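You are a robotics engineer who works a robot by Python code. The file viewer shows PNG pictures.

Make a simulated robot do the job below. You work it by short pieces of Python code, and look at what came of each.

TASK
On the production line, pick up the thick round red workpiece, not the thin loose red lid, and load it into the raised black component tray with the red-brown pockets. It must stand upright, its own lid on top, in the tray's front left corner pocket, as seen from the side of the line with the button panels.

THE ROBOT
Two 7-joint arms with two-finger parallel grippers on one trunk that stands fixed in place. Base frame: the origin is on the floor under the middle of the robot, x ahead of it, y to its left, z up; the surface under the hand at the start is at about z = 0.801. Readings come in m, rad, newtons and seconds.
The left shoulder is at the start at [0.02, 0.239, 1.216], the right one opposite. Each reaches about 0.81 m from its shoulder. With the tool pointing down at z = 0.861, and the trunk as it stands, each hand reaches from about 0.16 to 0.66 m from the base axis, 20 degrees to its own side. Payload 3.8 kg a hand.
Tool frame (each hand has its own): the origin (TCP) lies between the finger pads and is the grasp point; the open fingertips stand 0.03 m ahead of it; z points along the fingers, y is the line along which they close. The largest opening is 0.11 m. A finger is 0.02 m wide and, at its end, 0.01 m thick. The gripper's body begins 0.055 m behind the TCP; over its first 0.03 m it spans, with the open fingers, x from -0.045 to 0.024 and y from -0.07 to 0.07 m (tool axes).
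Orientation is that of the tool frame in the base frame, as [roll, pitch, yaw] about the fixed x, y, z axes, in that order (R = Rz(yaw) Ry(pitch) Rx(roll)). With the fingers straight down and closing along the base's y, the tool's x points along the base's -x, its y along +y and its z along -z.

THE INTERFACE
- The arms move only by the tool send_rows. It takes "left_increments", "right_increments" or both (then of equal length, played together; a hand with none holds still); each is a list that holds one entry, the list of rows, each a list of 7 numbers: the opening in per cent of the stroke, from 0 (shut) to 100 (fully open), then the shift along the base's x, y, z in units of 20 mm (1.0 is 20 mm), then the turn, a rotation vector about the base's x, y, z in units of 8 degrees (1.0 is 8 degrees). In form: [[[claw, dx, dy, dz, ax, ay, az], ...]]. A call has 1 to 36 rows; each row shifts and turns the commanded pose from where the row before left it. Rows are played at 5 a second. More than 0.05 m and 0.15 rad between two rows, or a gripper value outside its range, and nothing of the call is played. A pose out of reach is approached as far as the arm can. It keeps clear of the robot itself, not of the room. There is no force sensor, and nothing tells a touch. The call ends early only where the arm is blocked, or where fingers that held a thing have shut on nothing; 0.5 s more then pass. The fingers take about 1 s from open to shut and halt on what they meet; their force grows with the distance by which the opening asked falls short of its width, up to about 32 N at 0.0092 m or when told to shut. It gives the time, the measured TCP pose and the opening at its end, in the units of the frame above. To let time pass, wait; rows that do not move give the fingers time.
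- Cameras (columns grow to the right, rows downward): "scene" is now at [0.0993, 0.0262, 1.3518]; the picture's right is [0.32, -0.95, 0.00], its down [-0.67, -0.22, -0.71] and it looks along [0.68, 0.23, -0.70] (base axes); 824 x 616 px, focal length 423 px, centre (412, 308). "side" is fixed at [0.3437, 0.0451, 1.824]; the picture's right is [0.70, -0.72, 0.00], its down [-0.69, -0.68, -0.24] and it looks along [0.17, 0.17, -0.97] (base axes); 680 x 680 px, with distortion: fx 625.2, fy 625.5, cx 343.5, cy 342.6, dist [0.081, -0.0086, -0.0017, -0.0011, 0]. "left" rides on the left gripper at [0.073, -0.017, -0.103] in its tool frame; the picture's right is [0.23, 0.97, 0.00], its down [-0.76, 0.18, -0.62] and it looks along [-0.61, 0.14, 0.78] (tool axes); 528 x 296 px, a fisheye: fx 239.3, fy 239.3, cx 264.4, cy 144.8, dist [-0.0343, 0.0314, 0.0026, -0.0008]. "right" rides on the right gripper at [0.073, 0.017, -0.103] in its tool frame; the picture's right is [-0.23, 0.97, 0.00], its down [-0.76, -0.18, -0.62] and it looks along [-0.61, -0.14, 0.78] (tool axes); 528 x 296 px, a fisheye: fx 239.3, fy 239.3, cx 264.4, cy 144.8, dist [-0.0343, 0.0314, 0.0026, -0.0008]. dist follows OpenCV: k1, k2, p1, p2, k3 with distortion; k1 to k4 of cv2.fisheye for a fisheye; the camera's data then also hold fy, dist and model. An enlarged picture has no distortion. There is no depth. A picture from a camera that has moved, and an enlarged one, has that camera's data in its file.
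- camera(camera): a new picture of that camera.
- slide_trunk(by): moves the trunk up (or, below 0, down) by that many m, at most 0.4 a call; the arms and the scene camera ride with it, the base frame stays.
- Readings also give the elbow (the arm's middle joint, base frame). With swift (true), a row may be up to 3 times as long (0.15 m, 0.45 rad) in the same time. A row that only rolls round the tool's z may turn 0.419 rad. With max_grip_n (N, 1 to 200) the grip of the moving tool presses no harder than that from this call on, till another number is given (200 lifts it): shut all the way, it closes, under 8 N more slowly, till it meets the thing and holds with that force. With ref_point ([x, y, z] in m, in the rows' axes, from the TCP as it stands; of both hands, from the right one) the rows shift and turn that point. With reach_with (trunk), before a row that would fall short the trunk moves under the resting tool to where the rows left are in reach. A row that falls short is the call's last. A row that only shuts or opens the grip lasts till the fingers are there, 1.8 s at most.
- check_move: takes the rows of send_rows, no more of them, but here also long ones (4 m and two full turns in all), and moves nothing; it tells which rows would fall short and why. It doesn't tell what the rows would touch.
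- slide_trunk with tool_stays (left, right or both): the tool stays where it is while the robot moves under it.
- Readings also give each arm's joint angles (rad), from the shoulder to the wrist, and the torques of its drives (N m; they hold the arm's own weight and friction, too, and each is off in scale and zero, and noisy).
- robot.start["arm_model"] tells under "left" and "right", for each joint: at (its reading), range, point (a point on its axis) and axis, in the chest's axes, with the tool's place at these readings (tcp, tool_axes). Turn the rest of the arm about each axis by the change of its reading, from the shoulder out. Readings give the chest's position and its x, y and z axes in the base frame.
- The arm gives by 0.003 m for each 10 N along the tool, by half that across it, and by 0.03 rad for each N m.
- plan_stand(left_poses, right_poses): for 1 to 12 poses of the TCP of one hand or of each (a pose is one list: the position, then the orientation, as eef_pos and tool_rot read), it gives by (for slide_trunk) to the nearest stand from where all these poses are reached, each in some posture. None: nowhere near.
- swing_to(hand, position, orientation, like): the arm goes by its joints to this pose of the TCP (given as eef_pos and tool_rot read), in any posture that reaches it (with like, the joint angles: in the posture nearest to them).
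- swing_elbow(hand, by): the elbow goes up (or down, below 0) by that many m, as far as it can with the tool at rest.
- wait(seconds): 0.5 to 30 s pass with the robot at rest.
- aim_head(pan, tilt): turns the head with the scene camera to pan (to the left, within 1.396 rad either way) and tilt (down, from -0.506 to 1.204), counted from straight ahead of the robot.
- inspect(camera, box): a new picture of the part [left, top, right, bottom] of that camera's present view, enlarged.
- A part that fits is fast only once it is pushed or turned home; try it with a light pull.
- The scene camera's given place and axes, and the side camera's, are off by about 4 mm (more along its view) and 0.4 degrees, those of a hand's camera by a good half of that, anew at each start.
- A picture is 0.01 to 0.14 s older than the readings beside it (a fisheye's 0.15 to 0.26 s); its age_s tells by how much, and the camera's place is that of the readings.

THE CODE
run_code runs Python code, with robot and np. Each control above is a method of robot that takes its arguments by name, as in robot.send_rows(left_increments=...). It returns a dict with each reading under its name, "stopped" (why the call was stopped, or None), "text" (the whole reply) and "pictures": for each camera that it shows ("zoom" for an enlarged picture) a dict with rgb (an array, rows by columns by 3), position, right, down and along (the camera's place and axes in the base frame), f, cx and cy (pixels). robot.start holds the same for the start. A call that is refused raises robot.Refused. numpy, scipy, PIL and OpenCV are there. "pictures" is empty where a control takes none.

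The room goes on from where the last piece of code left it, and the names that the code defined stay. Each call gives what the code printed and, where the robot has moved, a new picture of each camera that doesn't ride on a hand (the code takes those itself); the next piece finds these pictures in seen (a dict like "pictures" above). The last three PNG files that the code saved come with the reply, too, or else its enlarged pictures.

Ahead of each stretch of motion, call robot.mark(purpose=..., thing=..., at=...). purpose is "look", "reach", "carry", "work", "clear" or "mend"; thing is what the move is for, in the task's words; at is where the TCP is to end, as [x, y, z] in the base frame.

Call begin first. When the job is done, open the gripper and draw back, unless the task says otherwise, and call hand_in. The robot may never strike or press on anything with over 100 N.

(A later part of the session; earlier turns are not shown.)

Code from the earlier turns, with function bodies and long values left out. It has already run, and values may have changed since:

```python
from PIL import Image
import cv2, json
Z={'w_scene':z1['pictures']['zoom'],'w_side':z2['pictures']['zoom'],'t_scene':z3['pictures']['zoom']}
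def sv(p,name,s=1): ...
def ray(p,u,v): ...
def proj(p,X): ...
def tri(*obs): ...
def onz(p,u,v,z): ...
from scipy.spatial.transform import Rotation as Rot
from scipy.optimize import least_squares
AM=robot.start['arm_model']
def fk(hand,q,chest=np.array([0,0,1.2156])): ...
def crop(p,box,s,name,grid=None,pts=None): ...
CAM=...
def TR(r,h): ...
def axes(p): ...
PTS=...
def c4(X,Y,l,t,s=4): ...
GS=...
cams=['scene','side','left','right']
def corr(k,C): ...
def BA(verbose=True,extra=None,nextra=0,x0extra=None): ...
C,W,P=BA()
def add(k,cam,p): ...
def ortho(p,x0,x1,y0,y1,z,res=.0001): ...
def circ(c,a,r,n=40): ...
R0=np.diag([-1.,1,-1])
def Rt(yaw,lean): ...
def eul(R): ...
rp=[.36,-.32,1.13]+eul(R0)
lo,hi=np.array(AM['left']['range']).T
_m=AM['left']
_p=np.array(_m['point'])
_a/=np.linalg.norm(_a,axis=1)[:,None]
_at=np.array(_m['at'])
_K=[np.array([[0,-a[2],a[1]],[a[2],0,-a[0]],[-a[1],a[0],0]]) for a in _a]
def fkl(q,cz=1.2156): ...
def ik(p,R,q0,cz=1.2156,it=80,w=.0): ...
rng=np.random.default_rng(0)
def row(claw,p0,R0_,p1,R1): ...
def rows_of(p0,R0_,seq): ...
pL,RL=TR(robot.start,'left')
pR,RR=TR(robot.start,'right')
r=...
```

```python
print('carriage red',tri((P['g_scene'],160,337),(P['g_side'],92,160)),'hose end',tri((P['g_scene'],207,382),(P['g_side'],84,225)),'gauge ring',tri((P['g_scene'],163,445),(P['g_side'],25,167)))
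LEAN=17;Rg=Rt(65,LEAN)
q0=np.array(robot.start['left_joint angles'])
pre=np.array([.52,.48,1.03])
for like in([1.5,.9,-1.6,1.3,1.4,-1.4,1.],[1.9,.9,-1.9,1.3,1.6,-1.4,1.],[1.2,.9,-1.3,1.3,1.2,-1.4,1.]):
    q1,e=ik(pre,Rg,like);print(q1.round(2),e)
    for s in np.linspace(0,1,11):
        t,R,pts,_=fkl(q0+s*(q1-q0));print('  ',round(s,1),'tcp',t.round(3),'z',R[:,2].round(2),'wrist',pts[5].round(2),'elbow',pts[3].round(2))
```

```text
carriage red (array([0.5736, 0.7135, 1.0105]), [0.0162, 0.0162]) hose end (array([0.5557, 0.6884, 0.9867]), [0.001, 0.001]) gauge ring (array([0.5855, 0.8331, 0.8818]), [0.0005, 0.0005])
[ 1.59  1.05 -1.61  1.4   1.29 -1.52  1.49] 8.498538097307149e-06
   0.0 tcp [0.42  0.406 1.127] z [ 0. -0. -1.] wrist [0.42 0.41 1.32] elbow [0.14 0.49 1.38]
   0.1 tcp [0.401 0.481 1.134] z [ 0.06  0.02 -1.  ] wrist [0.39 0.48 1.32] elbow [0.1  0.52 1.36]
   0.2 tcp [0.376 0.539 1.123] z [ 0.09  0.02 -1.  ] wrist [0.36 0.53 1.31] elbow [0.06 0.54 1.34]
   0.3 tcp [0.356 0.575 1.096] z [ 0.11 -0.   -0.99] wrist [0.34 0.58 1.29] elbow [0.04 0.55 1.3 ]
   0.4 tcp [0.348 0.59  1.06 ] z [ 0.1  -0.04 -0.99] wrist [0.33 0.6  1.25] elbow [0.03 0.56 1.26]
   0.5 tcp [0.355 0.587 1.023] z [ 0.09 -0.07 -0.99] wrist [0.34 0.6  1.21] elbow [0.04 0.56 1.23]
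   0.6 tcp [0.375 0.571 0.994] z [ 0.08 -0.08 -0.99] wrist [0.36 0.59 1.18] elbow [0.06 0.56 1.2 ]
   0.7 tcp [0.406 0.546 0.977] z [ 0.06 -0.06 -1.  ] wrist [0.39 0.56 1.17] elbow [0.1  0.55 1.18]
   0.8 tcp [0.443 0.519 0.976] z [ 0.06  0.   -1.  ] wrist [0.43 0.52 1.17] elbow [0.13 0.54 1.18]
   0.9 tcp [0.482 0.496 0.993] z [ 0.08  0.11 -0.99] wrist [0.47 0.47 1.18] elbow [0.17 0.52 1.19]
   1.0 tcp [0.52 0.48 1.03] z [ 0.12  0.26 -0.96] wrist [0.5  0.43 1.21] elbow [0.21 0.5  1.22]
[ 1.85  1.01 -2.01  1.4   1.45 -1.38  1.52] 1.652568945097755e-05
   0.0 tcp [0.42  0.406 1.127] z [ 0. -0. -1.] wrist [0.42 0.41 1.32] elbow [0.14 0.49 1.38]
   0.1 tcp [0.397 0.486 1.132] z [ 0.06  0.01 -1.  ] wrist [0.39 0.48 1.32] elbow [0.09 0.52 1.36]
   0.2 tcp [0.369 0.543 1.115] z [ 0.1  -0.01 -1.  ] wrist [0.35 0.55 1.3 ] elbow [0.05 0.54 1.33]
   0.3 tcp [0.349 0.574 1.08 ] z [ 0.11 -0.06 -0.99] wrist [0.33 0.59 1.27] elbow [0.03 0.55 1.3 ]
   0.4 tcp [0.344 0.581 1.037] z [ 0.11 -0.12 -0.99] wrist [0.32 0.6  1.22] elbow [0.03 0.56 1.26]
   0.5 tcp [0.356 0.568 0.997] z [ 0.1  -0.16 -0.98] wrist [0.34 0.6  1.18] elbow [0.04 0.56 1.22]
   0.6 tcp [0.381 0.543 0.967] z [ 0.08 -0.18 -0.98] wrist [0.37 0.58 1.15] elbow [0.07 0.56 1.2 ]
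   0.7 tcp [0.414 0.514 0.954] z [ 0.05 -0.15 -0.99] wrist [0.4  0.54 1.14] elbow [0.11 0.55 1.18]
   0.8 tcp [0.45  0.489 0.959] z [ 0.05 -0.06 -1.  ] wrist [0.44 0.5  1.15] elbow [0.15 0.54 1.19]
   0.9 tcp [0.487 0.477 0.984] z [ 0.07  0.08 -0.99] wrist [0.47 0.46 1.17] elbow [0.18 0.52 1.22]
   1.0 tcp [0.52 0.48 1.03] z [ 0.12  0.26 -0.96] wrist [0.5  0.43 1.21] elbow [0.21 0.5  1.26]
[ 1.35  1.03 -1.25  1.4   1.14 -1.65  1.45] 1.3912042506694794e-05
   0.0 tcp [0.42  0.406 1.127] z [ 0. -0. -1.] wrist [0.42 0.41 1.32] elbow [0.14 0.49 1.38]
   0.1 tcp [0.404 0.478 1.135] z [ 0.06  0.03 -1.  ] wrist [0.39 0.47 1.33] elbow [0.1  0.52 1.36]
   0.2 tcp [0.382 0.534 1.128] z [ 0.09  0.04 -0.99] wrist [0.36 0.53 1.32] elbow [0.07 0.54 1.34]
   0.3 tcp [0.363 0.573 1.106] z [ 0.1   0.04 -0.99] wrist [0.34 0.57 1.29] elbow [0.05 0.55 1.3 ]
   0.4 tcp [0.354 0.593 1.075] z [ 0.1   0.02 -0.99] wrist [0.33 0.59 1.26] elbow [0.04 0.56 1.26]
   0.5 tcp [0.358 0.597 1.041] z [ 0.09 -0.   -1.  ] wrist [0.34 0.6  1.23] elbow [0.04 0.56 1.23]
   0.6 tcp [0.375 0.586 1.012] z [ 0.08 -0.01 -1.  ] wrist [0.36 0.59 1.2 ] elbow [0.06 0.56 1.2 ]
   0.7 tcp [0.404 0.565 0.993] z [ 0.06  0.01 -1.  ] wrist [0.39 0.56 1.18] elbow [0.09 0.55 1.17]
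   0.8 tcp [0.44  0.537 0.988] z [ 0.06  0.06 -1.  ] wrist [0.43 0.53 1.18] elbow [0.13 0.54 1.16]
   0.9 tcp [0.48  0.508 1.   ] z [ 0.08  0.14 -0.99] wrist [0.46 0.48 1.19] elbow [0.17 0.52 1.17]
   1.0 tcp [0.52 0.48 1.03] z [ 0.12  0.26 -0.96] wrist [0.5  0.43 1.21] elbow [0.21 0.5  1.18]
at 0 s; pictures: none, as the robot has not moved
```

```python
def onx(p,u,v,x):
    o,d=ray(p,u,v);return (o+d*(x-o[0])/d[0]).round(4)
print('beam',[onx(P['g_scene'],520,v,.61) for v in(140,152,183,198)],onz(P['g_side'],400,252,1.167))
print('conv',tri((P['w_scene'],375,309),(P['w_side'],275,503)),onz(P['w_scene'],245,437,.937))
print('body',[onx(P['lf_scene'],*uv,.4206-.024)-pL for uv in((478,237),(440,148),(36,105))],onx(P['g_scene'],290,140,.4206-.024)-pL)
BOX={'beam':((.605,.22,1.115),(.68,1.1,1.18)),'conv':((.445,.05,.8),(.505,.442,.941)),'sens':((.5,.26,.8),(.57,.35,.962)),'hose':((.525,.165,.8),(.62,.225,1.10)),'hose2':((.55,.16,1.1),(.63,.22,1.19)),
'reg':((.605,.27,.8),(.68,.38,.99)),'bs':((.655,.40,.8),(.69,.48,.935)),'carriage':((.53,.66,.95),(.62,.85,1.35)),'col':((.64,.62,.8),(.70,.72,1.12)),'feeder':((.25,.13,.8),(.45,.24,.965)),'tsens':((.56,.022,.8),(.70,.085,.946))}
def boxpts(a,b,n=5):
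    g=np.stack(np.meshgrid(*[np.linspace(a[i],b[i],n) for i in range(3)]),-1).reshape(-1,3);return g
def toolpts(gap,wp=False):
    h=gap/2
    L=[boxpts((-.012,h,-.055),(.012,h+.016,.03)),boxpts((-.012,-h-.016,-.055),(.012,-h,.03)),boxpts((-.045,-max(.06,h+.02),-.115),(.026,max(.06,h+.02),-.055),7),boxpts((.055,-.04,-.14),(.105,.005,-.085))]
    for z in(-.12,-.14,-.16,-.19,-.225): L.append(circ(np.array([0,0,z]),[0,0,1],.047,16))
    if wp: L.append(circ(np.array([0,0,.047]),[0,0,1],.02,12))
    return np.vstack(L)
def clear(path,gap,wp=False):
    T=toolpts(gap,wp);out={}
    for i,(p,R) in enumerate(path):
        X=T@R.T+p
        for n,(a,b) in BOX.items():
            d=np.linalg.norm(np.maximum(0,np.maximum(np.array(a)-X,X-np.array(b))),axis=1).min()
            if d<out.get(n,(9,))[0]: out[n]=(round(float(d),3),i)
    return {n:v for n,v in out.items() if v[0]<.08}
pre=np.array([.475,.49,1.06])
q1,e=ik(pre,Rg,[1.4,.9,-1.5,1.3,1.3,-1.4,1.]);print(q1.round(2),fkl(q1)[2][3])
path=[fkl(q0+s*(q1-q0))[:2] for s in np.linspace(0,1,21)];print(min(p[2] for p,_ in path),clear(path,.11))
WP=np.array([.5625,.4918,.8725]);g=WP+[0,0,.0115]-.03*Rg[:,2];print(g)
for dz in(0,.03,.05,.07,.09): print(dz,clear([(g+[0,0,dz],Rg)],.05))
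```

```text
beam [array([0.61  , 0.3968, 1.1692]), array([0.61  , 0.3987, 1.1624]), array([0.61  , 0.4038, 1.1441]), array([0.61  , 0.4064, 1.1349])] [0.6068 0.4264 1.167 ]
conv (array([0.5009, 0.4377, 0.9375]), [0.0007, 0.0007]) [0.4552 0.4387 0.937 ]
body [array([-0.024 , -0.0566,  0.0572]), array([-0.024 , -0.0558,  0.0755]), array([-0.024 ,  0.0534,  0.0718])] [-0.024  -0.0599  0.1089]
[ 1.54  1.19 -1.45  1.59  1.26 -1.65  1.51] [0.16686222 0.52730502 1.21485455]
1.0191827256855086 {'beam': (0.051, 20), 'conv': (0.065, 17)}
[0.55879315 0.48385064 0.91268914]
0 {'beam': (0.027, 0), 'conv': (0.022, 0), 'sens': (0.004, 0), 'reg': (0.034, 0), 'bs': (0.051, 0)}
0.03 {'beam': (0.023, 0), 'conv': (0.047, 0), 'sens': (0.031, 0), 'reg': (0.041, 0), 'bs': (0.051, 0)}
0.05 {'beam': (0.02, 0), 'conv': (0.053, 0), 'sens': (0.051, 0), 'reg': (0.046, 0), 'bs': (0.051, 0)}
0.07 {'beam': (0.009, 0), 'conv': (0.059, 0), 'sens': (0.071, 0), 'reg': (0.057, 0), 'bs': (0.055, 0)}
0.09 {'beam': (0.0, 0), 'conv': (0.065, 0), 'reg': (0.072, 0), 'bs': (0.066, 0)}
at 0 s; pictures: none, as the robot has not moved
```

```python
robot.mark(purpose='reach',thing='thick round red workpiece',at=[float(v) for v in g])
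r=robot.swing_to(hand='left',position=[float(v) for v in pre],orientation=[float(v) for v in eul(Rg)],like=[float(v) for v in q1])
print(r['text'])
st=r
```

```text
t: 4.2
left_eef_pos: [0.4753, 0.4893, 1.0597]
left_tool_rot: [3.139, 0.297, -2.007]
left_finger_gap: 0.1097
left_joint angles: [1.489, 1.187, -1.382, 1.59, 1.244, -1.67, 1.501]
left_joint torques: [12.52, 1.11, 8.14, 0.39, -0.32, -0.01, -0.02]
left_elbow: [0.1668, 0.5276, 1.2094]
right_eef_pos: [0.421, 0.0007, 1.1295]
right_tool_rot: [-3.141, 0.0, 3.14]
right_finger_gap: 0.1101
right_joint angles: [1.6, 0.195, -1.285, 1.576, -1.539, 1.862, -1.752]
right_joint torques: [20.12, -0.64, 10.57, 0.86, -0.08, 0.0, 0.07]
right_elbow: [0.3406, -0.2748, 1.2335]
trunk travel left (down, up): [-0.313, 0.257]
chest position: [-0.0006, 0.0004, 1.2152]
chest axes: [[1.0, 0.0, 0.0], [0.0, 1.0, 0.0], [0.0, 0.0, 1.0]]
head pan, tilt: [0.323, 0.777]
at 4 s; pictures: scene, side
```

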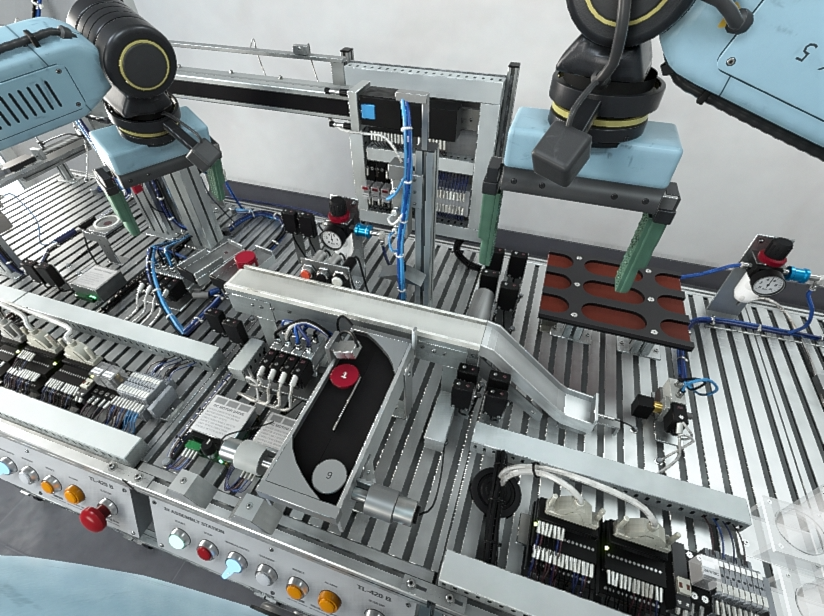

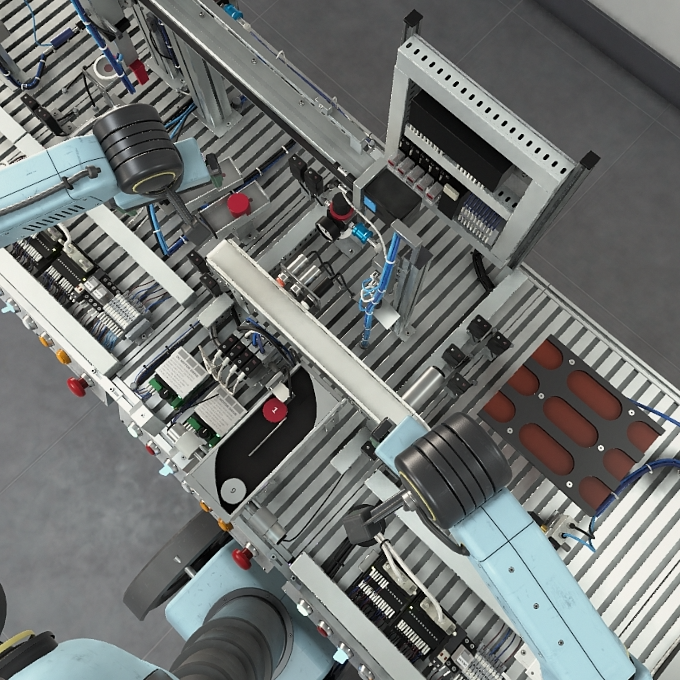

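```python
pL1,RL1=TR(st,'left')
for yawp in(0,-15,-25):
    Rp=Rt(yawp,LEAN);pl=np.array([.5962,-.03,.903+.0115])-.03*Rp[:,2]
    seq=[(50,g+[0,0,.05],Rg),(50,g,Rg),(30,g+[0,0,.05],Rg),(30,[.5,.46,1.03],Rg),(30,[.44,.3,1.04],Rt(25,LEAN)),(30,[.44,.08,1.04],Rp),(30,pl+[0,0,.07],Rp),(30,pl,Rp)]
    L=rows_of(pL1,RL1,seq);Rr=rows_of(pR,RR,[(100,pR,RR)]*3+[(100,[.40,-.30,1.13],RR)]*(len(seq)-3))
    r=robot.check_move(left_increments=[L],right_increments=[Rr]);print(yawp,r['text'])
add('l1','left',robot.camera(camera='left')['pictures']['left'])
def zoom_at(k,cam,base,X,half):
    u,v=proj(P[base],X)[0];H,Wd=Z[base]['rgb'].shape[:2]
    l=int(np.clip(u-half,0,Wd-2*half));t=int(np.clip(v-half,0,H-2*half))
    add(k,cam,robot.inspect(camera=cam,box=[l,t,l+2*half,t+2*half])['pictures']['zoom'])
zoom_at('l1z','left','l1',W['wtop'],55)
sv(Z['l1'],'a.png',2)
nm=['dot2','dot1','Rstep','Lstep','farL','farR','Rfar','Lnear','Rnear','ss1','ss2','bs','c2step','wtop']
pp=proj(P['l1z'],[W[n] for n in nm]);print(dict(zip(nm,pp.round(1).tolist())))
crop(Z['l1z'],(0,0,528,528),2,'b.png',50,pts=pp)
```

```text
0 every row is in reach
-15 every row is in reach
-25 every row is in reach
{'dot2': [334.6, 338.7], 'dot1': [247.6, 159.0], 'Rstep': [284.0, 97.2], 'Lstep': [327.6, 255.5], 'farL': [189.0, 237.3], 'farR': [133.3, 104.6], 'Rfar': [140.4, 83.1], 'Lnear': [506.1, 254.9], 'Rnear': [490.4, 93.7], 'ss1': [395.1, 58.3], 'ss2': [468.8, 279.9], 'bs': [364.2, -7.3], 'c2step': [379.5, 312.1], 'wtop': [298.0, 181.5]}
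at 4 s; pictures: scene, side, a.png, b.png
```

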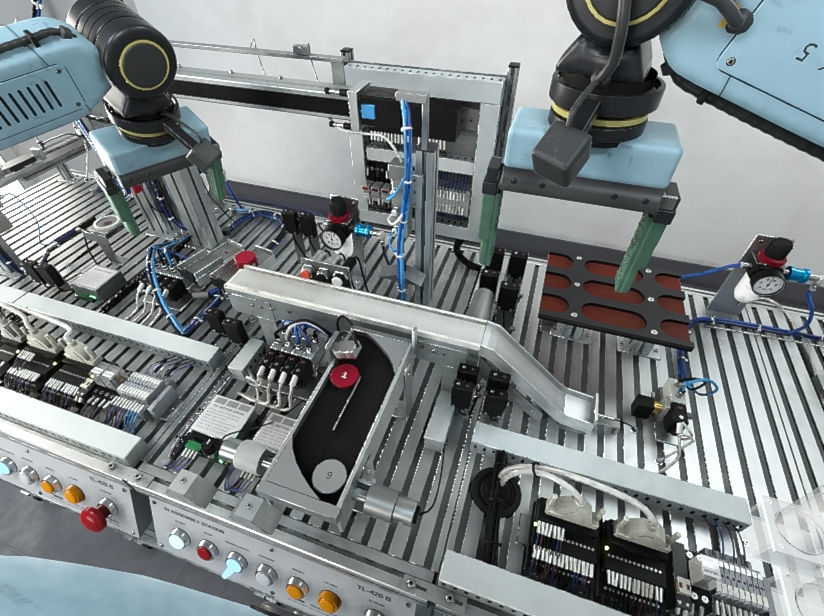

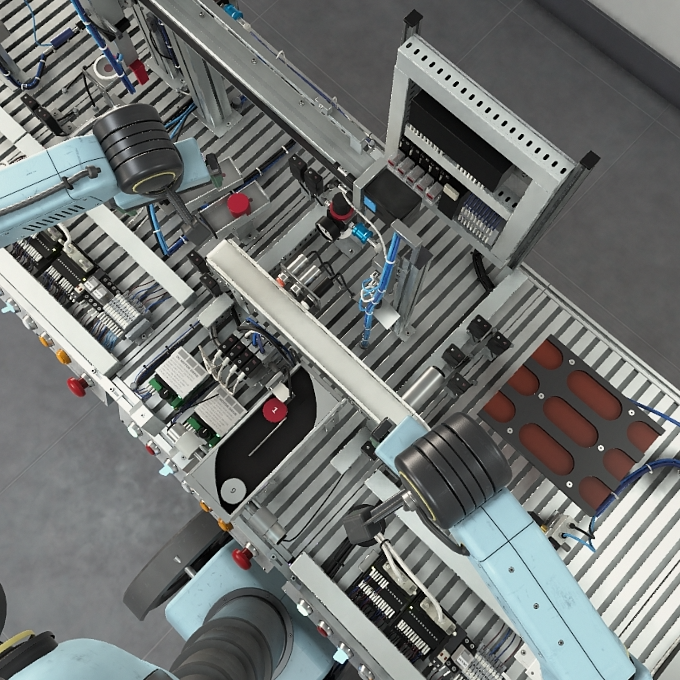

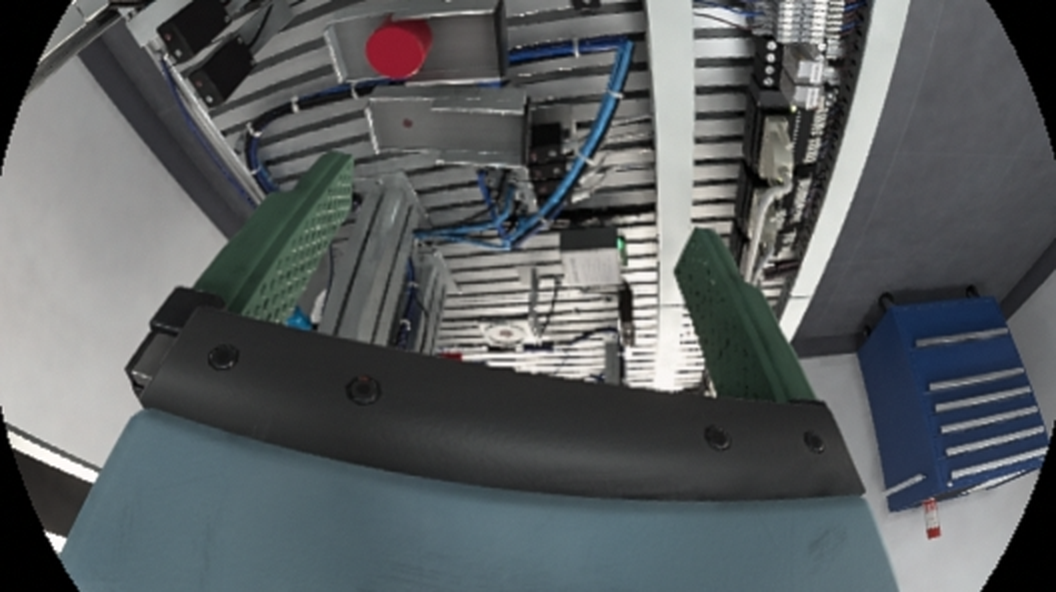

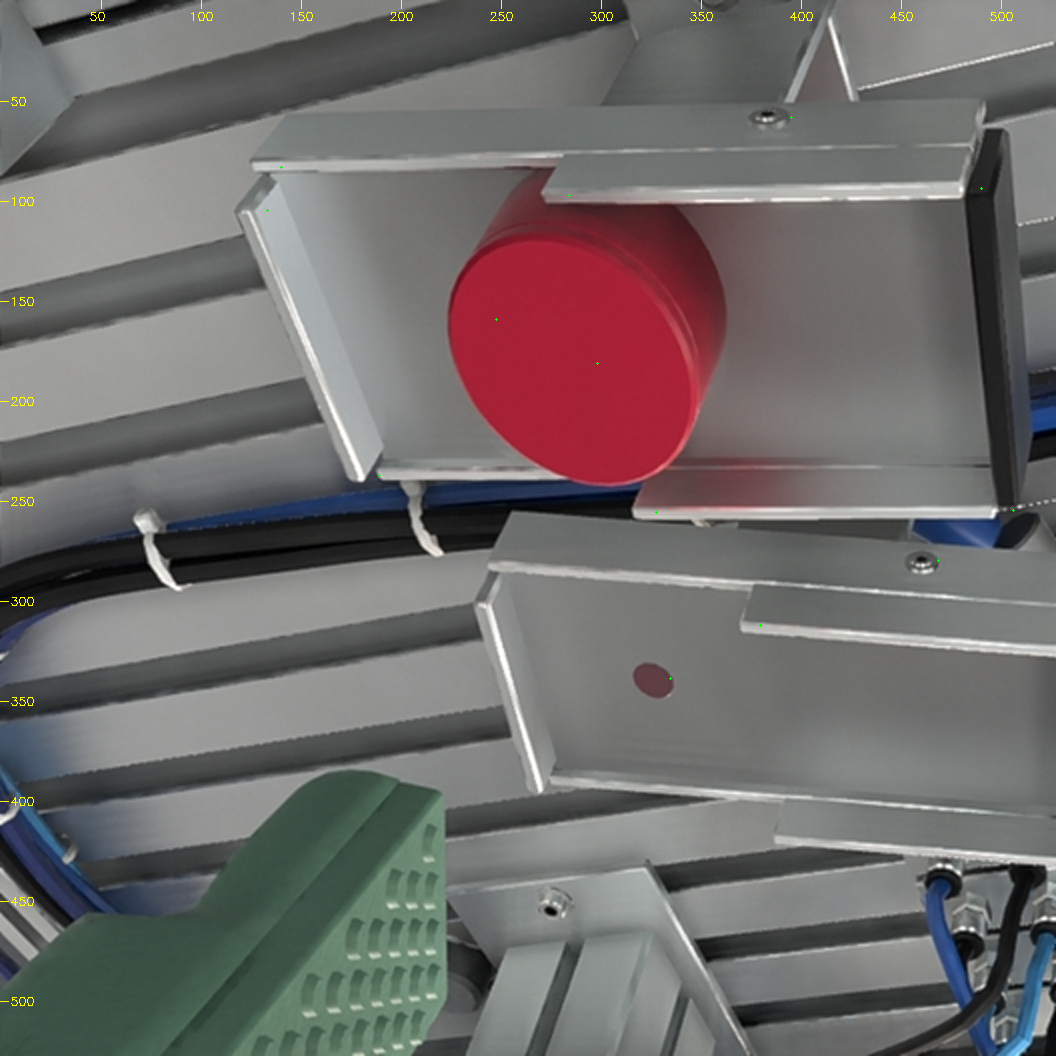

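```python
def c2(X,Y): return ((X+.5)/2-.5,(Y+.5)/2-.5)
for n,xy in dict(dot2=(653,680),Rstep=(545,197),Lstep=(636,513),farL=(360,478),farR=(244,210),Rfar=(255,165),Lnear=(996,514),Rnear=(962,193),ss1=(769,117),ss2=(922,562),c2step=(743,627),colscrew=(551,908)).items(): PTS[n]['l1z']=c2(*xy)
PTS.pop('wtop')
add('l1f','left',robot.inspect(camera='left',box=[150,60,400,200])['pictures']['zoom'])
add('lf1_scene','scene',robot.inspect(camera='scene',box=[85,120,245,240])['pictures']['zoom'])
C,W,P=BA()
tips=np.array([[sx*.01,sy*.055,.03] for sx in(1,-1) for sy in(1,-1)])
crop(Z['l1f'],(0,0,Z['l1f']['rgb'].shape[1],Z['l1f']['rgb'].shape[0]),3,'a.png',50,pts=proj(P['l1f'],tips@RL1.T+pL1))
crop(Z['lf1_scene'],(0,0,824,616),1.5,'b.png',50,pts=proj(P['lf1_scene'],tips@RL1.T+pL1))
crop(Z['lf_scene'],(200,350,824,616),2.5,'c.png',50,pts=proj(P['lf_scene'],tips@RL.T+pL))
```

```text
g left -2 l0 [-0.5  0.7]
  g left -2 lf_scene [-0.3 -0.9]
  g left -1 l0 [-0.3  0.4]
  g left -1 lf_scene [-1.1  0.2]
  g left 1 l0 [-0.1 -0.2]
  g left 1 lf_scene [0.  1.3]
  g left 2 l0 [-0.4 -0.8]
  g left 2 lf_scene [-0.6  2.3]
scene [-1.4  2.3  1.5] [ 0.09 -0.19  0.34]
side [ 1.2 -1.2 -0.1] [ 0.27 -0.05  0.68]
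left [-0.2  0.   1.4] [-0.42  0.02  0.03]
right [ 0.5  1.9 -3.8] [-0.12  0.19  0.1 ]
[ 0.0232  0.0251  0.0456 -0.0667] []
dot2 [0.5875 0.5566 0.8756]
Rstep [0.5612 0.4741 0.8901]
Lstep [0.569  0.5186 0.8902]
farL [0.6144 0.5077 0.8844]
farR [0.6075 0.469  0.8851]
Rfar [0.6061 0.4662 0.8784]
Lnear [0.5125 0.529  0.8896]
Rnear [0.5049 0.4845 0.8895]
ss1 [0.5333 0.4771 0.8708]
ss2 [0.5327 0.5461 0.8699]
bs [0.5551 0.4759 0.8108]
c2step [0.5602 0.5408 0.8897]
colscrew [0.6794 0.6567 0.8117]
tFL [ 0.5818 -0.0577  0.9099]
tML [ 0.6521 -0.0578  0.9099]
tBL [ 0.723  -0.0583  0.9094]
tFR [ 0.5818 -0.1654  0.9088]
tMR [ 0.652  -0.1656  0.909 ]
tBR [ 0.7225 -0.1658  0.9091]
bluesq [0.6097 0.2573 1.1508]
bscrew1 [0.6405 0.398  1.1718]
bscrew3 [0.6404 0.5656 1.1729]
dot1 [0.5871 0.4924 0.8755]
gauge [0.6155 0.3448 0.9318]
at 4 s; pictures: a.png, b.png, c.png
```

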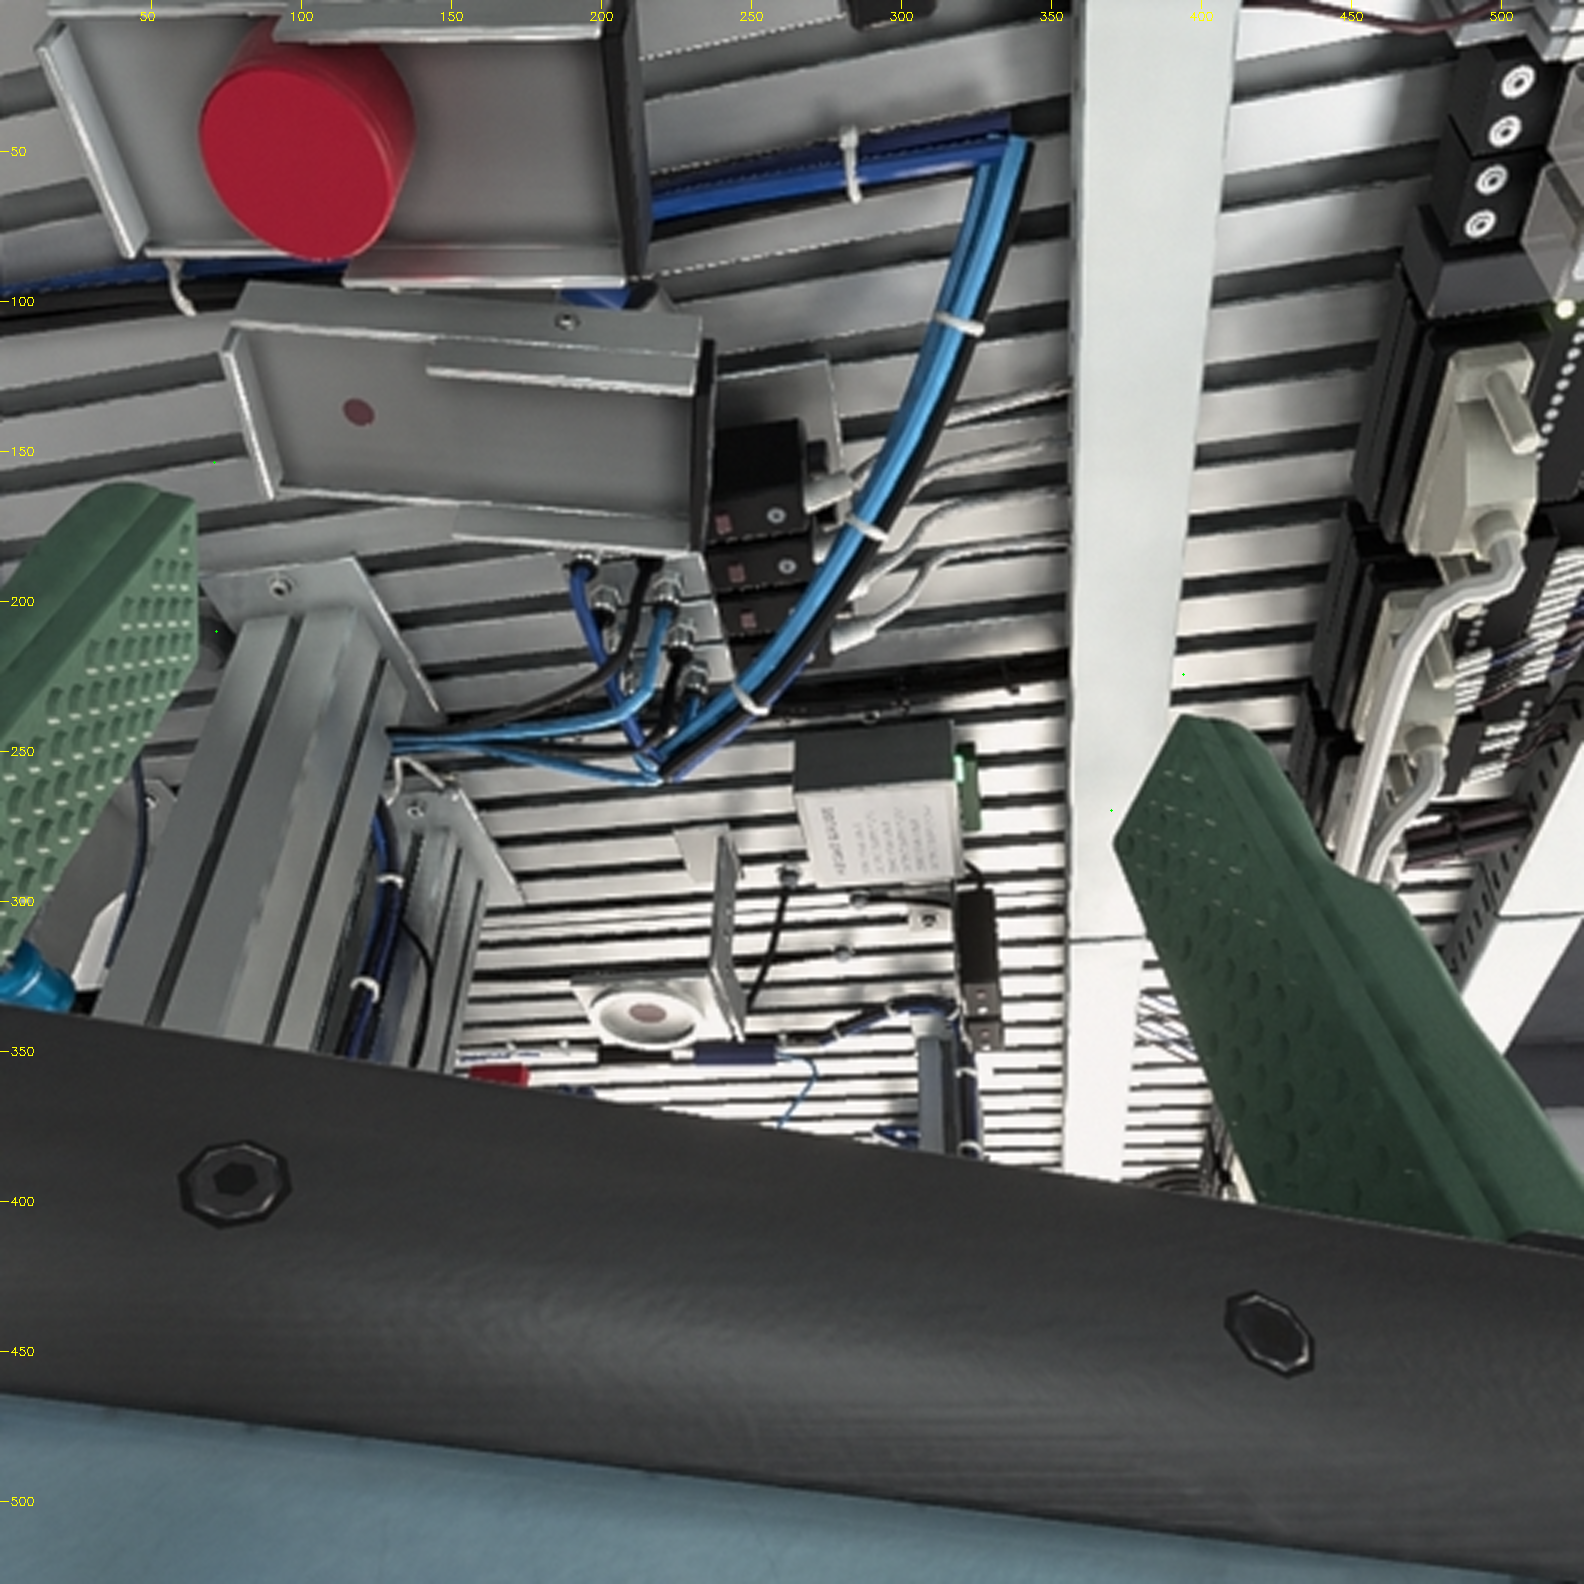

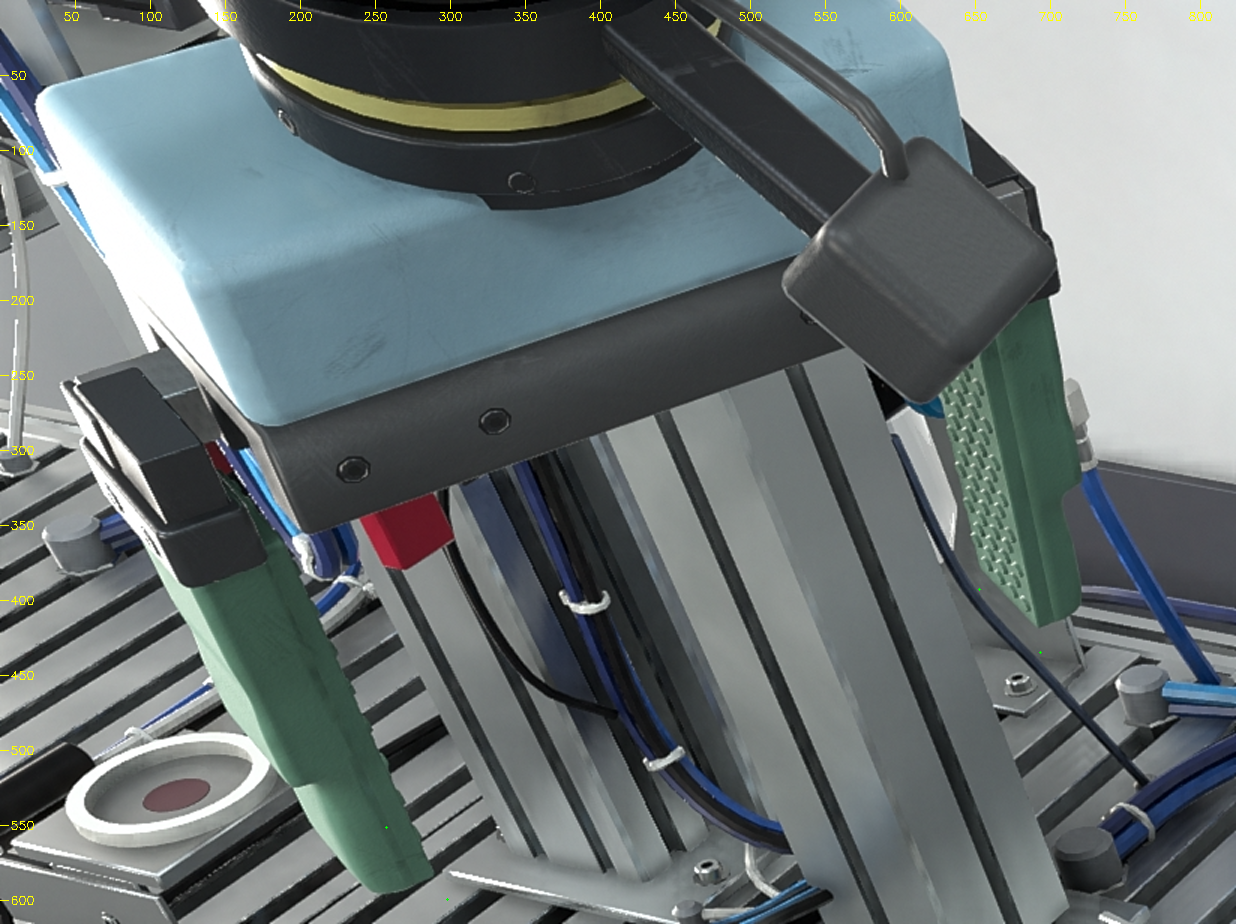

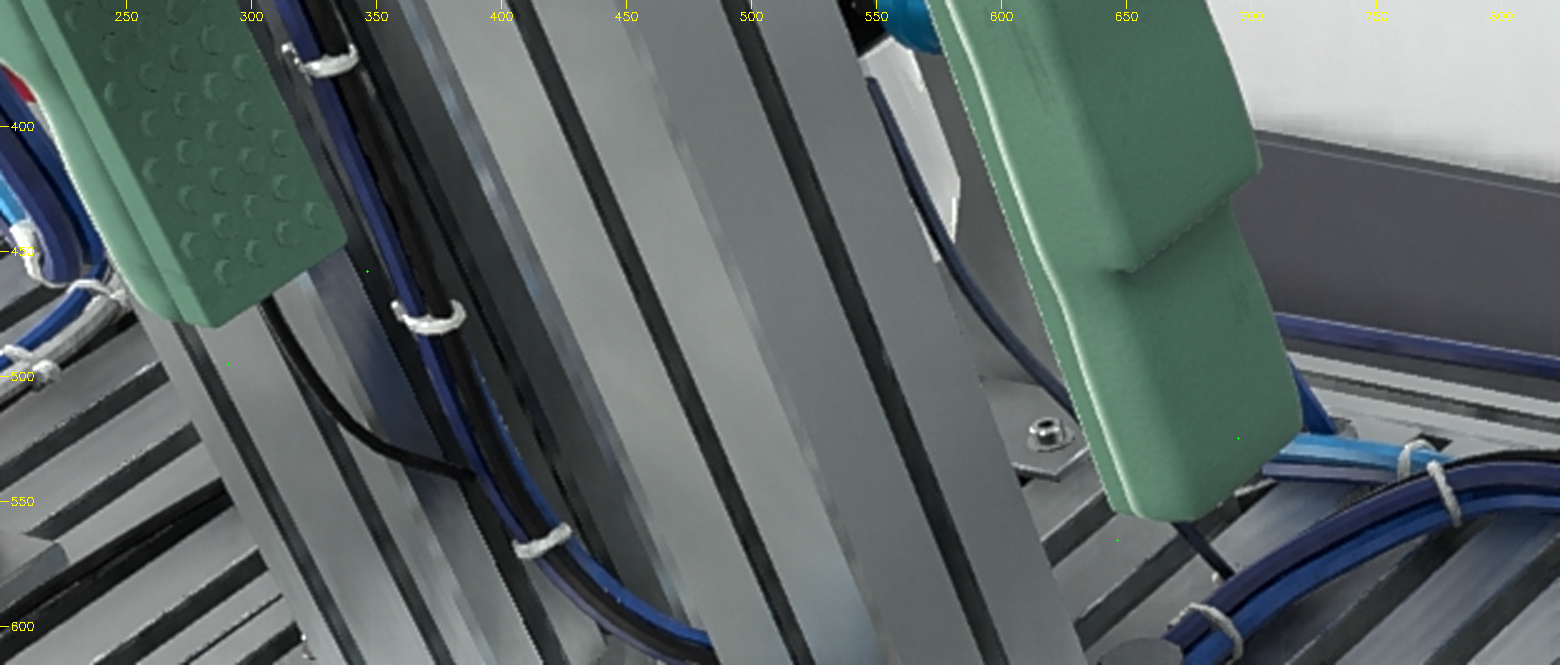

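```python
def cs(X,Y,s,l=0,t=0): return (l+(X+.5)/s-.5,t+(Y+.5)/s-.5)
POSE={0:TR(robot.start,'left'),1:TR(st,'left')}
STN={k:0 for k in CAM}
for k in('l1','l1z','l1f','lf1_scene'): STN[k]=1
TOOL=[(('s',i),k,uv) for (h,i),o in GS.items() for k,uv in o.items()]
TOOL+=[(('t',1,-1),'l1f',cs(195,500,3)),(('t',-1,-1),'l1f',cs(197,660,3)),(('t',1,1),'l1f',cs(1182,716,3)),(('t',-1,1),'l1f',cs(1114,843,3)),(('s',-1),'l1f',cs(235,1181,3)),(('s',1),'l1f',cs(1269,1334,3)),
(('t',1,-1),'lf1_scene',cs(1040,627,1.5)),(('t',1,1),'lf1_scene',cs(432,876,1.5)),(('s',2),'lf1_scene',cs(353,469,1.5)),(('s',1),'lf1_scene',cs(495,421,1.5)),
(('t',1,1),'lf_scene',cs(216,327,2.5,200,350)),(('t',-1,1),'lf_scene',cs(346,243,2.5,200,350)),(('t',1,-1),'lf_scene',cs(1113,511,2.5,200,350))]
PTS['ring']={'l1f':cs(646,1013,3),'lf1_scene':cs(176,795,1.5),'g_side':(28,170)}
def pj(p,X):
    if 'dist' in p: return proj(p,X)[0]
    d=X-p['position'];z=d@p['along'];return np.array([p['f']*(d@p['right'])/z+p['cx'],p['f']*(d@p['down'])/z+p['cy']])
_ON={}
def corr2(k,C,N):
    p=dict(Z[k]);c=C[CAM[k]]
    if k not in _ON:
        U,_,Vt=np.linalg.svd(axes(p));_ON[k]=U@Vt
    A=_ON[k];A2=A@cv2.Rodrigues(np.array(c[3:]))[0];pos=p['position']+A@c[:3]
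    key=(CAM[k],STN.get(k,-1))
    if key in N:
        n=N[key];pos=pos+n[:3];A2=cv2.Rodrigues(np.array(n[3:]))[0]@A2
    p['position']=pos;p['right'],p['down'],p['along']=A2.T
    return p
def BA2(verbose=True):
    names=[n for n in PTS if len(PTS[n])>1]
    used=sorted({k for n in names for k in PTS[n]}|{k for _,k,_ in TOOL})
    keys=sorted({(CAM[k],STN[k]) for k in used if CAM[k]!='side'})
    X0=np.array([tri(*[(Z[k],*uv) for k,uv in PTS[n].items()])[0] for n in names]);nx=3*len(names)
    def unpack(x):
        return {c:x[6*i:6*i+6] for i,c in enumerate(cams)},x[24:31],x[31:31+nx].reshape(-1,3),dict(zip(keys,x[31+nx:].reshape(-1,6)))
    def res(x,show=False):
        C,g,X,N=unpack(x);P={k:corr2(k,C,N) for k in used};r=[]
        for c in cams:
            s=1 if c in('scene','side') else .55
            r+=list(C[c][:3]/(np.array([.003,.003,.005])*s))+list(C[c][3:]/(np.radians(.35)*s))
        for kk,n in N.items(): r+=list(n[:3]/(.0003 if kk[0]!='scene' else .0002))+list(n[3:]/(.001 if kk[0]!='scene' else .0005))
        for n,Xi in zip(names,X):
            for k,uv in PTS[n].items():
                d=pj(P[k],Xi)-uv;r+=list(d/.8)
                if show and np.abs(d).max()>1.5: print('  res',n,k,d.round(1))
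        for w,k,uv in TOOL:
            t,R=POSE[STN[k]];n=N[('left',STN[k])]
            loc=[g[0],np.sign(w[1])*g[abs(w[1])],g[3]] if w[0]=='s' else [w[1]*g[4],w[2]*g[5],g[6]]
            cpos=t+R@[.073,-.017,-.103];Xi=cpos+n[:3]+cv2.Rodrigues(np.array(n[3:]))[0]@(t+R@np.array(loc)-cpos)
            d=pj(P[k],Xi)-uv;r+=list(d/1.2)
            if show and np.abs(d).max()>1.5: print('  tool',w,k,d.round(1))
        r.append((g[5]-.0553)/.0005)
        return np.array(r)
    x0=np.r_[np.zeros(24),[.024,.025,.046,-.066,.01,.055,.028],X0.ravel(),np.zeros(6*len(keys))]
    s=least_squares(res,x0,x_scale=.001,loss='soft_l1',f_scale=2,max_nfev=25)
    C,g,X,N=unpack(s.x);res(s.x,verbose)
    sd=np.sqrt(np.diag(np.linalg.inv(s.jac.T@s.jac)))[31:31+nx].reshape(-1,3)
    if verbose:
        for c in cams: print(c,(C[c][:3]*1000).round(1),np.degrees(C[c][3:]).round(2))
        print(g.round(4));print({k:(v*1000).round(1).tolist() for k,v in N.items()})
        for n,Xi,si in zip(names,X,sd):
            if n in('dot1','dot2','Rstep','Lstep','tFL','tML','tFR'): print(n,Xi.round(4),(si*1000).round(1))
    return C,dict(zip(names,X)),{k:corr2(k,C,N) for k in CAM},N
C,W,P,N=BA2()
zt=W['dot1'][2]+.0225
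Image.fromarray(np.hstack([ortho(P[k],.54,.59,.47,.52,zt,.000125) for k in('w_scene','w_side','l0z','l1z')])).save('a.png');print(zt)
```

```text
tool ('s', -2) l0 [-1.3  5.7]
  tool ('s', -1) l0 [-2.4  5.7]
  tool ('s', 1) l0 [-4.5  4.7]
  tool ('s', 2) l0 [-4.3  3.8]
  tool ('t', 1, 1) l1f [ 1.  -2.2]
  tool ('s', 1) l1f [ 2.3 -2.4]
  tool ('t', 1, -1) lf1_scene [-2.1  0.2]
scene [-0.8  2.3  2.2] [-0.06 -0.21  0.21]
side [0.9 0.6 2.2] [ 0.28 -0.05  0.67]
left [ 0.9 -2.7  1.7] [-0.45 -0.07 -0.08]
right [ 0.4  1.2 -3.5] [-0.08  0.11  0.01]
[ 0.0233  0.0251  0.0457 -0.0653  0.0095  0.0557  0.0281]
{('left', 0): [0.0, -0.2, -0.1, -0.9, -1.2, -1.1], ('left', 1): [-0.0, 0.2, 0.1, 0.3, 1.7, 1.0], ('right', 0): [0.0, 0.0, 0.1, 0.1, -0.2, 0.1], ('scene', 0): [0.1, -0.1, 0.1, 0.2, -0.3, -0.3], ('scene', 1): [-0.1, 0.1, -0.1, -0.2, 0.3, 0.3]}
dot2 [0.5863 0.5557 0.8736] [0.8 0.9 2.2]
Rstep [0.5599 0.4732 0.8884] [0.7 0.6 2.1]
Lstep [0.5677 0.5177 0.8884] [0.7 0.8 2.1]
tFL [ 0.5801 -0.0579  0.9105] [1.3 1.6 2.2]
tML [ 0.6501 -0.0579  0.9104] [1.4 1.6 2.2]
tFR [ 0.58   -0.1651  0.9099] [1.4 1.9 2.2]
dot1 [0.5858 0.4914 0.874 ] [0.9 1.2 2.8]
0.8965499611210677
at 4 s; pictures: a.png
```

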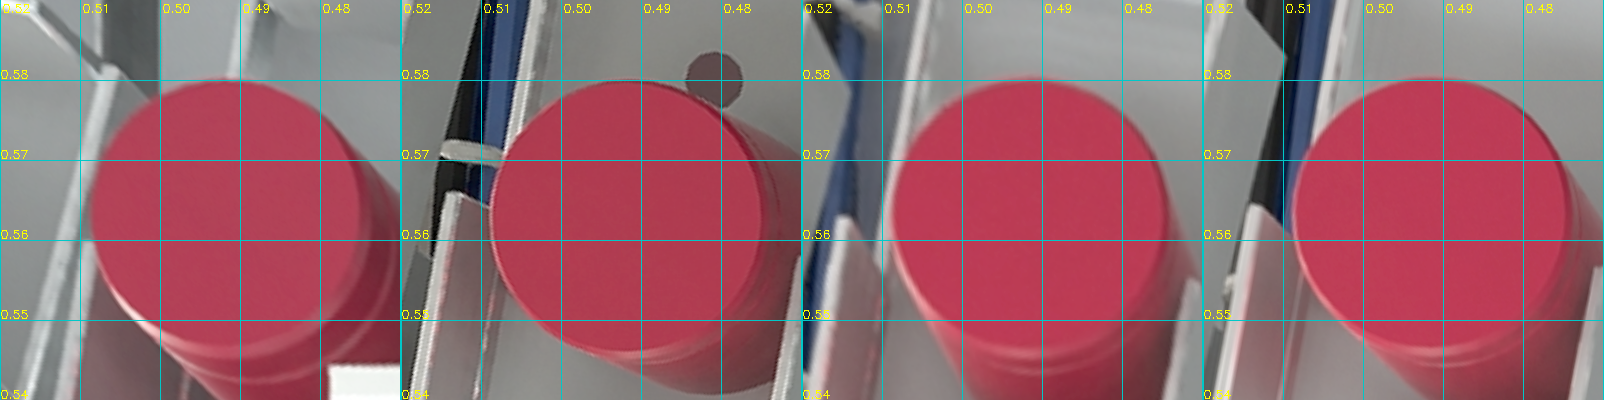

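```python
for k,s in(('l0',0),('l1',1)): print(POSE[s][1].T@(Z[k]['position']-POSE[s][0]),POSE[s][1].T@Z[k]['along'])
WP=np.array([.5630,.4915,.874]);g=WP+[0,0,.016]-.0233*Rg[:,2];print(g)
def bez(Ps,s):
    Ps=[np.array(p,float) for p in Ps]
    while len(Ps)>1: Ps=[a+(b-a)*s for a,b in zip(Ps,Ps[1:])]
    return Ps[0]
ease=lambda s:s*s*(3-2*s)
hov=g+[0,0,.032]
n=10
path=[(bez([pL1,[.515,.487,1.0],hov+[0,0,.035],hov],ease((i+1)/n)),Rg) for i in range(n)]
print(clear(path,.05),clear(path[:5],.11))
L=rows_of(pL1,RL1,[(46,p,R) for p,R in path])
robot.mark(purpose='reach',thing='thick round red workpiece',at=[float(v) for v in g])
st=robot.send_rows(left_increments=[L]);print(st['text'],hov)
def add(k,cam,p,s=None):
    Z[k]=p;CAM[k]=cam;STN[k]=CUR;_ON.pop(k,None);P[k]=corr2(k,C,N)
CUR=2;POSE[2]=TR(st,'left')
add('l2','left',robot.camera(camera='left')['pictures']['left'])
zoom_at('l2z','left','l2',WP+[0,0,.02],90)
nm=['dot2','dot1','Rstep','Lstep','farL','farR','Rfar','Lnear','Rnear','ss1','ss2','c2step','colscrew']
pp=proj(P['l2z'],[W[n] for n in nm]);print(dict(zip(nm,(pp*2).round(0).tolist())))
crop(Z['l2z'],(0,0,528,528),2,'b.png',50,pts=np.vstack([pp,proj(P['l2z'],circ(WP+[0,0,.0225],[0,0,1],.0172))]))
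add('s2z','scene',robot.inspect(camera='scene',box=[180,180,340,300])['pictures']['zoom']);sv(Z['s2z'],'c.png')
```

```text
[ 0.07331294 -0.01489496 -0.10403558] [-0.60766651  0.14297741  0.7811776 ]
[ 0.0710988  -0.01567815 -0.10462718] [-0.60597155  0.14005597  0.78296838]
[0.56012101 0.485326   0.9122819 ]
{'beam': (0.014, 5), 'conv': (0.049, 9), 'sens': (0.033, 9), 'reg': (0.042, 9), 'bs': (0.05, 9)} {'beam': (0.0, 4), 'conv': (0.068, 4), 'reg': (0.065, 4), 'bs': (0.059, 4)}
t: 6.6
left_eef_pos: [0.5592, 0.4859, 0.9434]
left_tool_rot: [3.141, 0.297, -2.007]
left_finger_gap: 0.0507
left_joint angles: [1.339, 0.885, -1.454, 1.103, 1.175, -1.391, 1.395]
left_joint torques: [16.5, 2.7, 6.98, 0.93, -0.36, 0.02, 0.03]
left_elbow: [0.2406, 0.4726, 1.1653]
right_eef_pos: [0.421, 0.0008, 1.1295]
right_tool_rot: [-3.141, 0.0, 3.14]
right_finger_gap: 0.1101
right_joint angles: [1.602, 0.195, -1.285, 1.576, -1.538, 1.862, -1.752]
right_joint torques: [19.81, -0.39, 9.94, 1.05, -0.05, 0.0, 0.08]
right_elbow: [0.3394, -0.2718, 1.2352]
left joints allow a turn about the tool's z of: [4.363, -1.571]
trunk travel left (down, up): [-0.313, 0.257]
chest position: [0.0, -0.0012, 1.2148]
chest axes: [[1.0, 0.0, 0.0], [0.0, 1.0, 0.0], [0.0, 0.0, 1.0]]
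head pan, tilt: [0.323, 0.777] [0.56012101 0.485326   0.9442819 ]
{'dot2': [495.0, 752.0], 'dot1': [396.0, 485.0], 'Rstep': [527.0, 412.0], 'Lstep': [540.0, 661.0], 'farL': [262.0, 618.0], 'farR': [192.0, 408.0], 'Rfar': [204.0, 360.0], 'Lnear': [901.0, 667.0], 'Rnear': [976.0, 412.0], 'ss1': [741.0, 315.0], 'ss2': [770.0, 666.0], 'c2step': [615.0, 743.0], 'colscrew': [309.0, 825.0]}
at 7 s; pictures: scene, side, b.png, c.png
```

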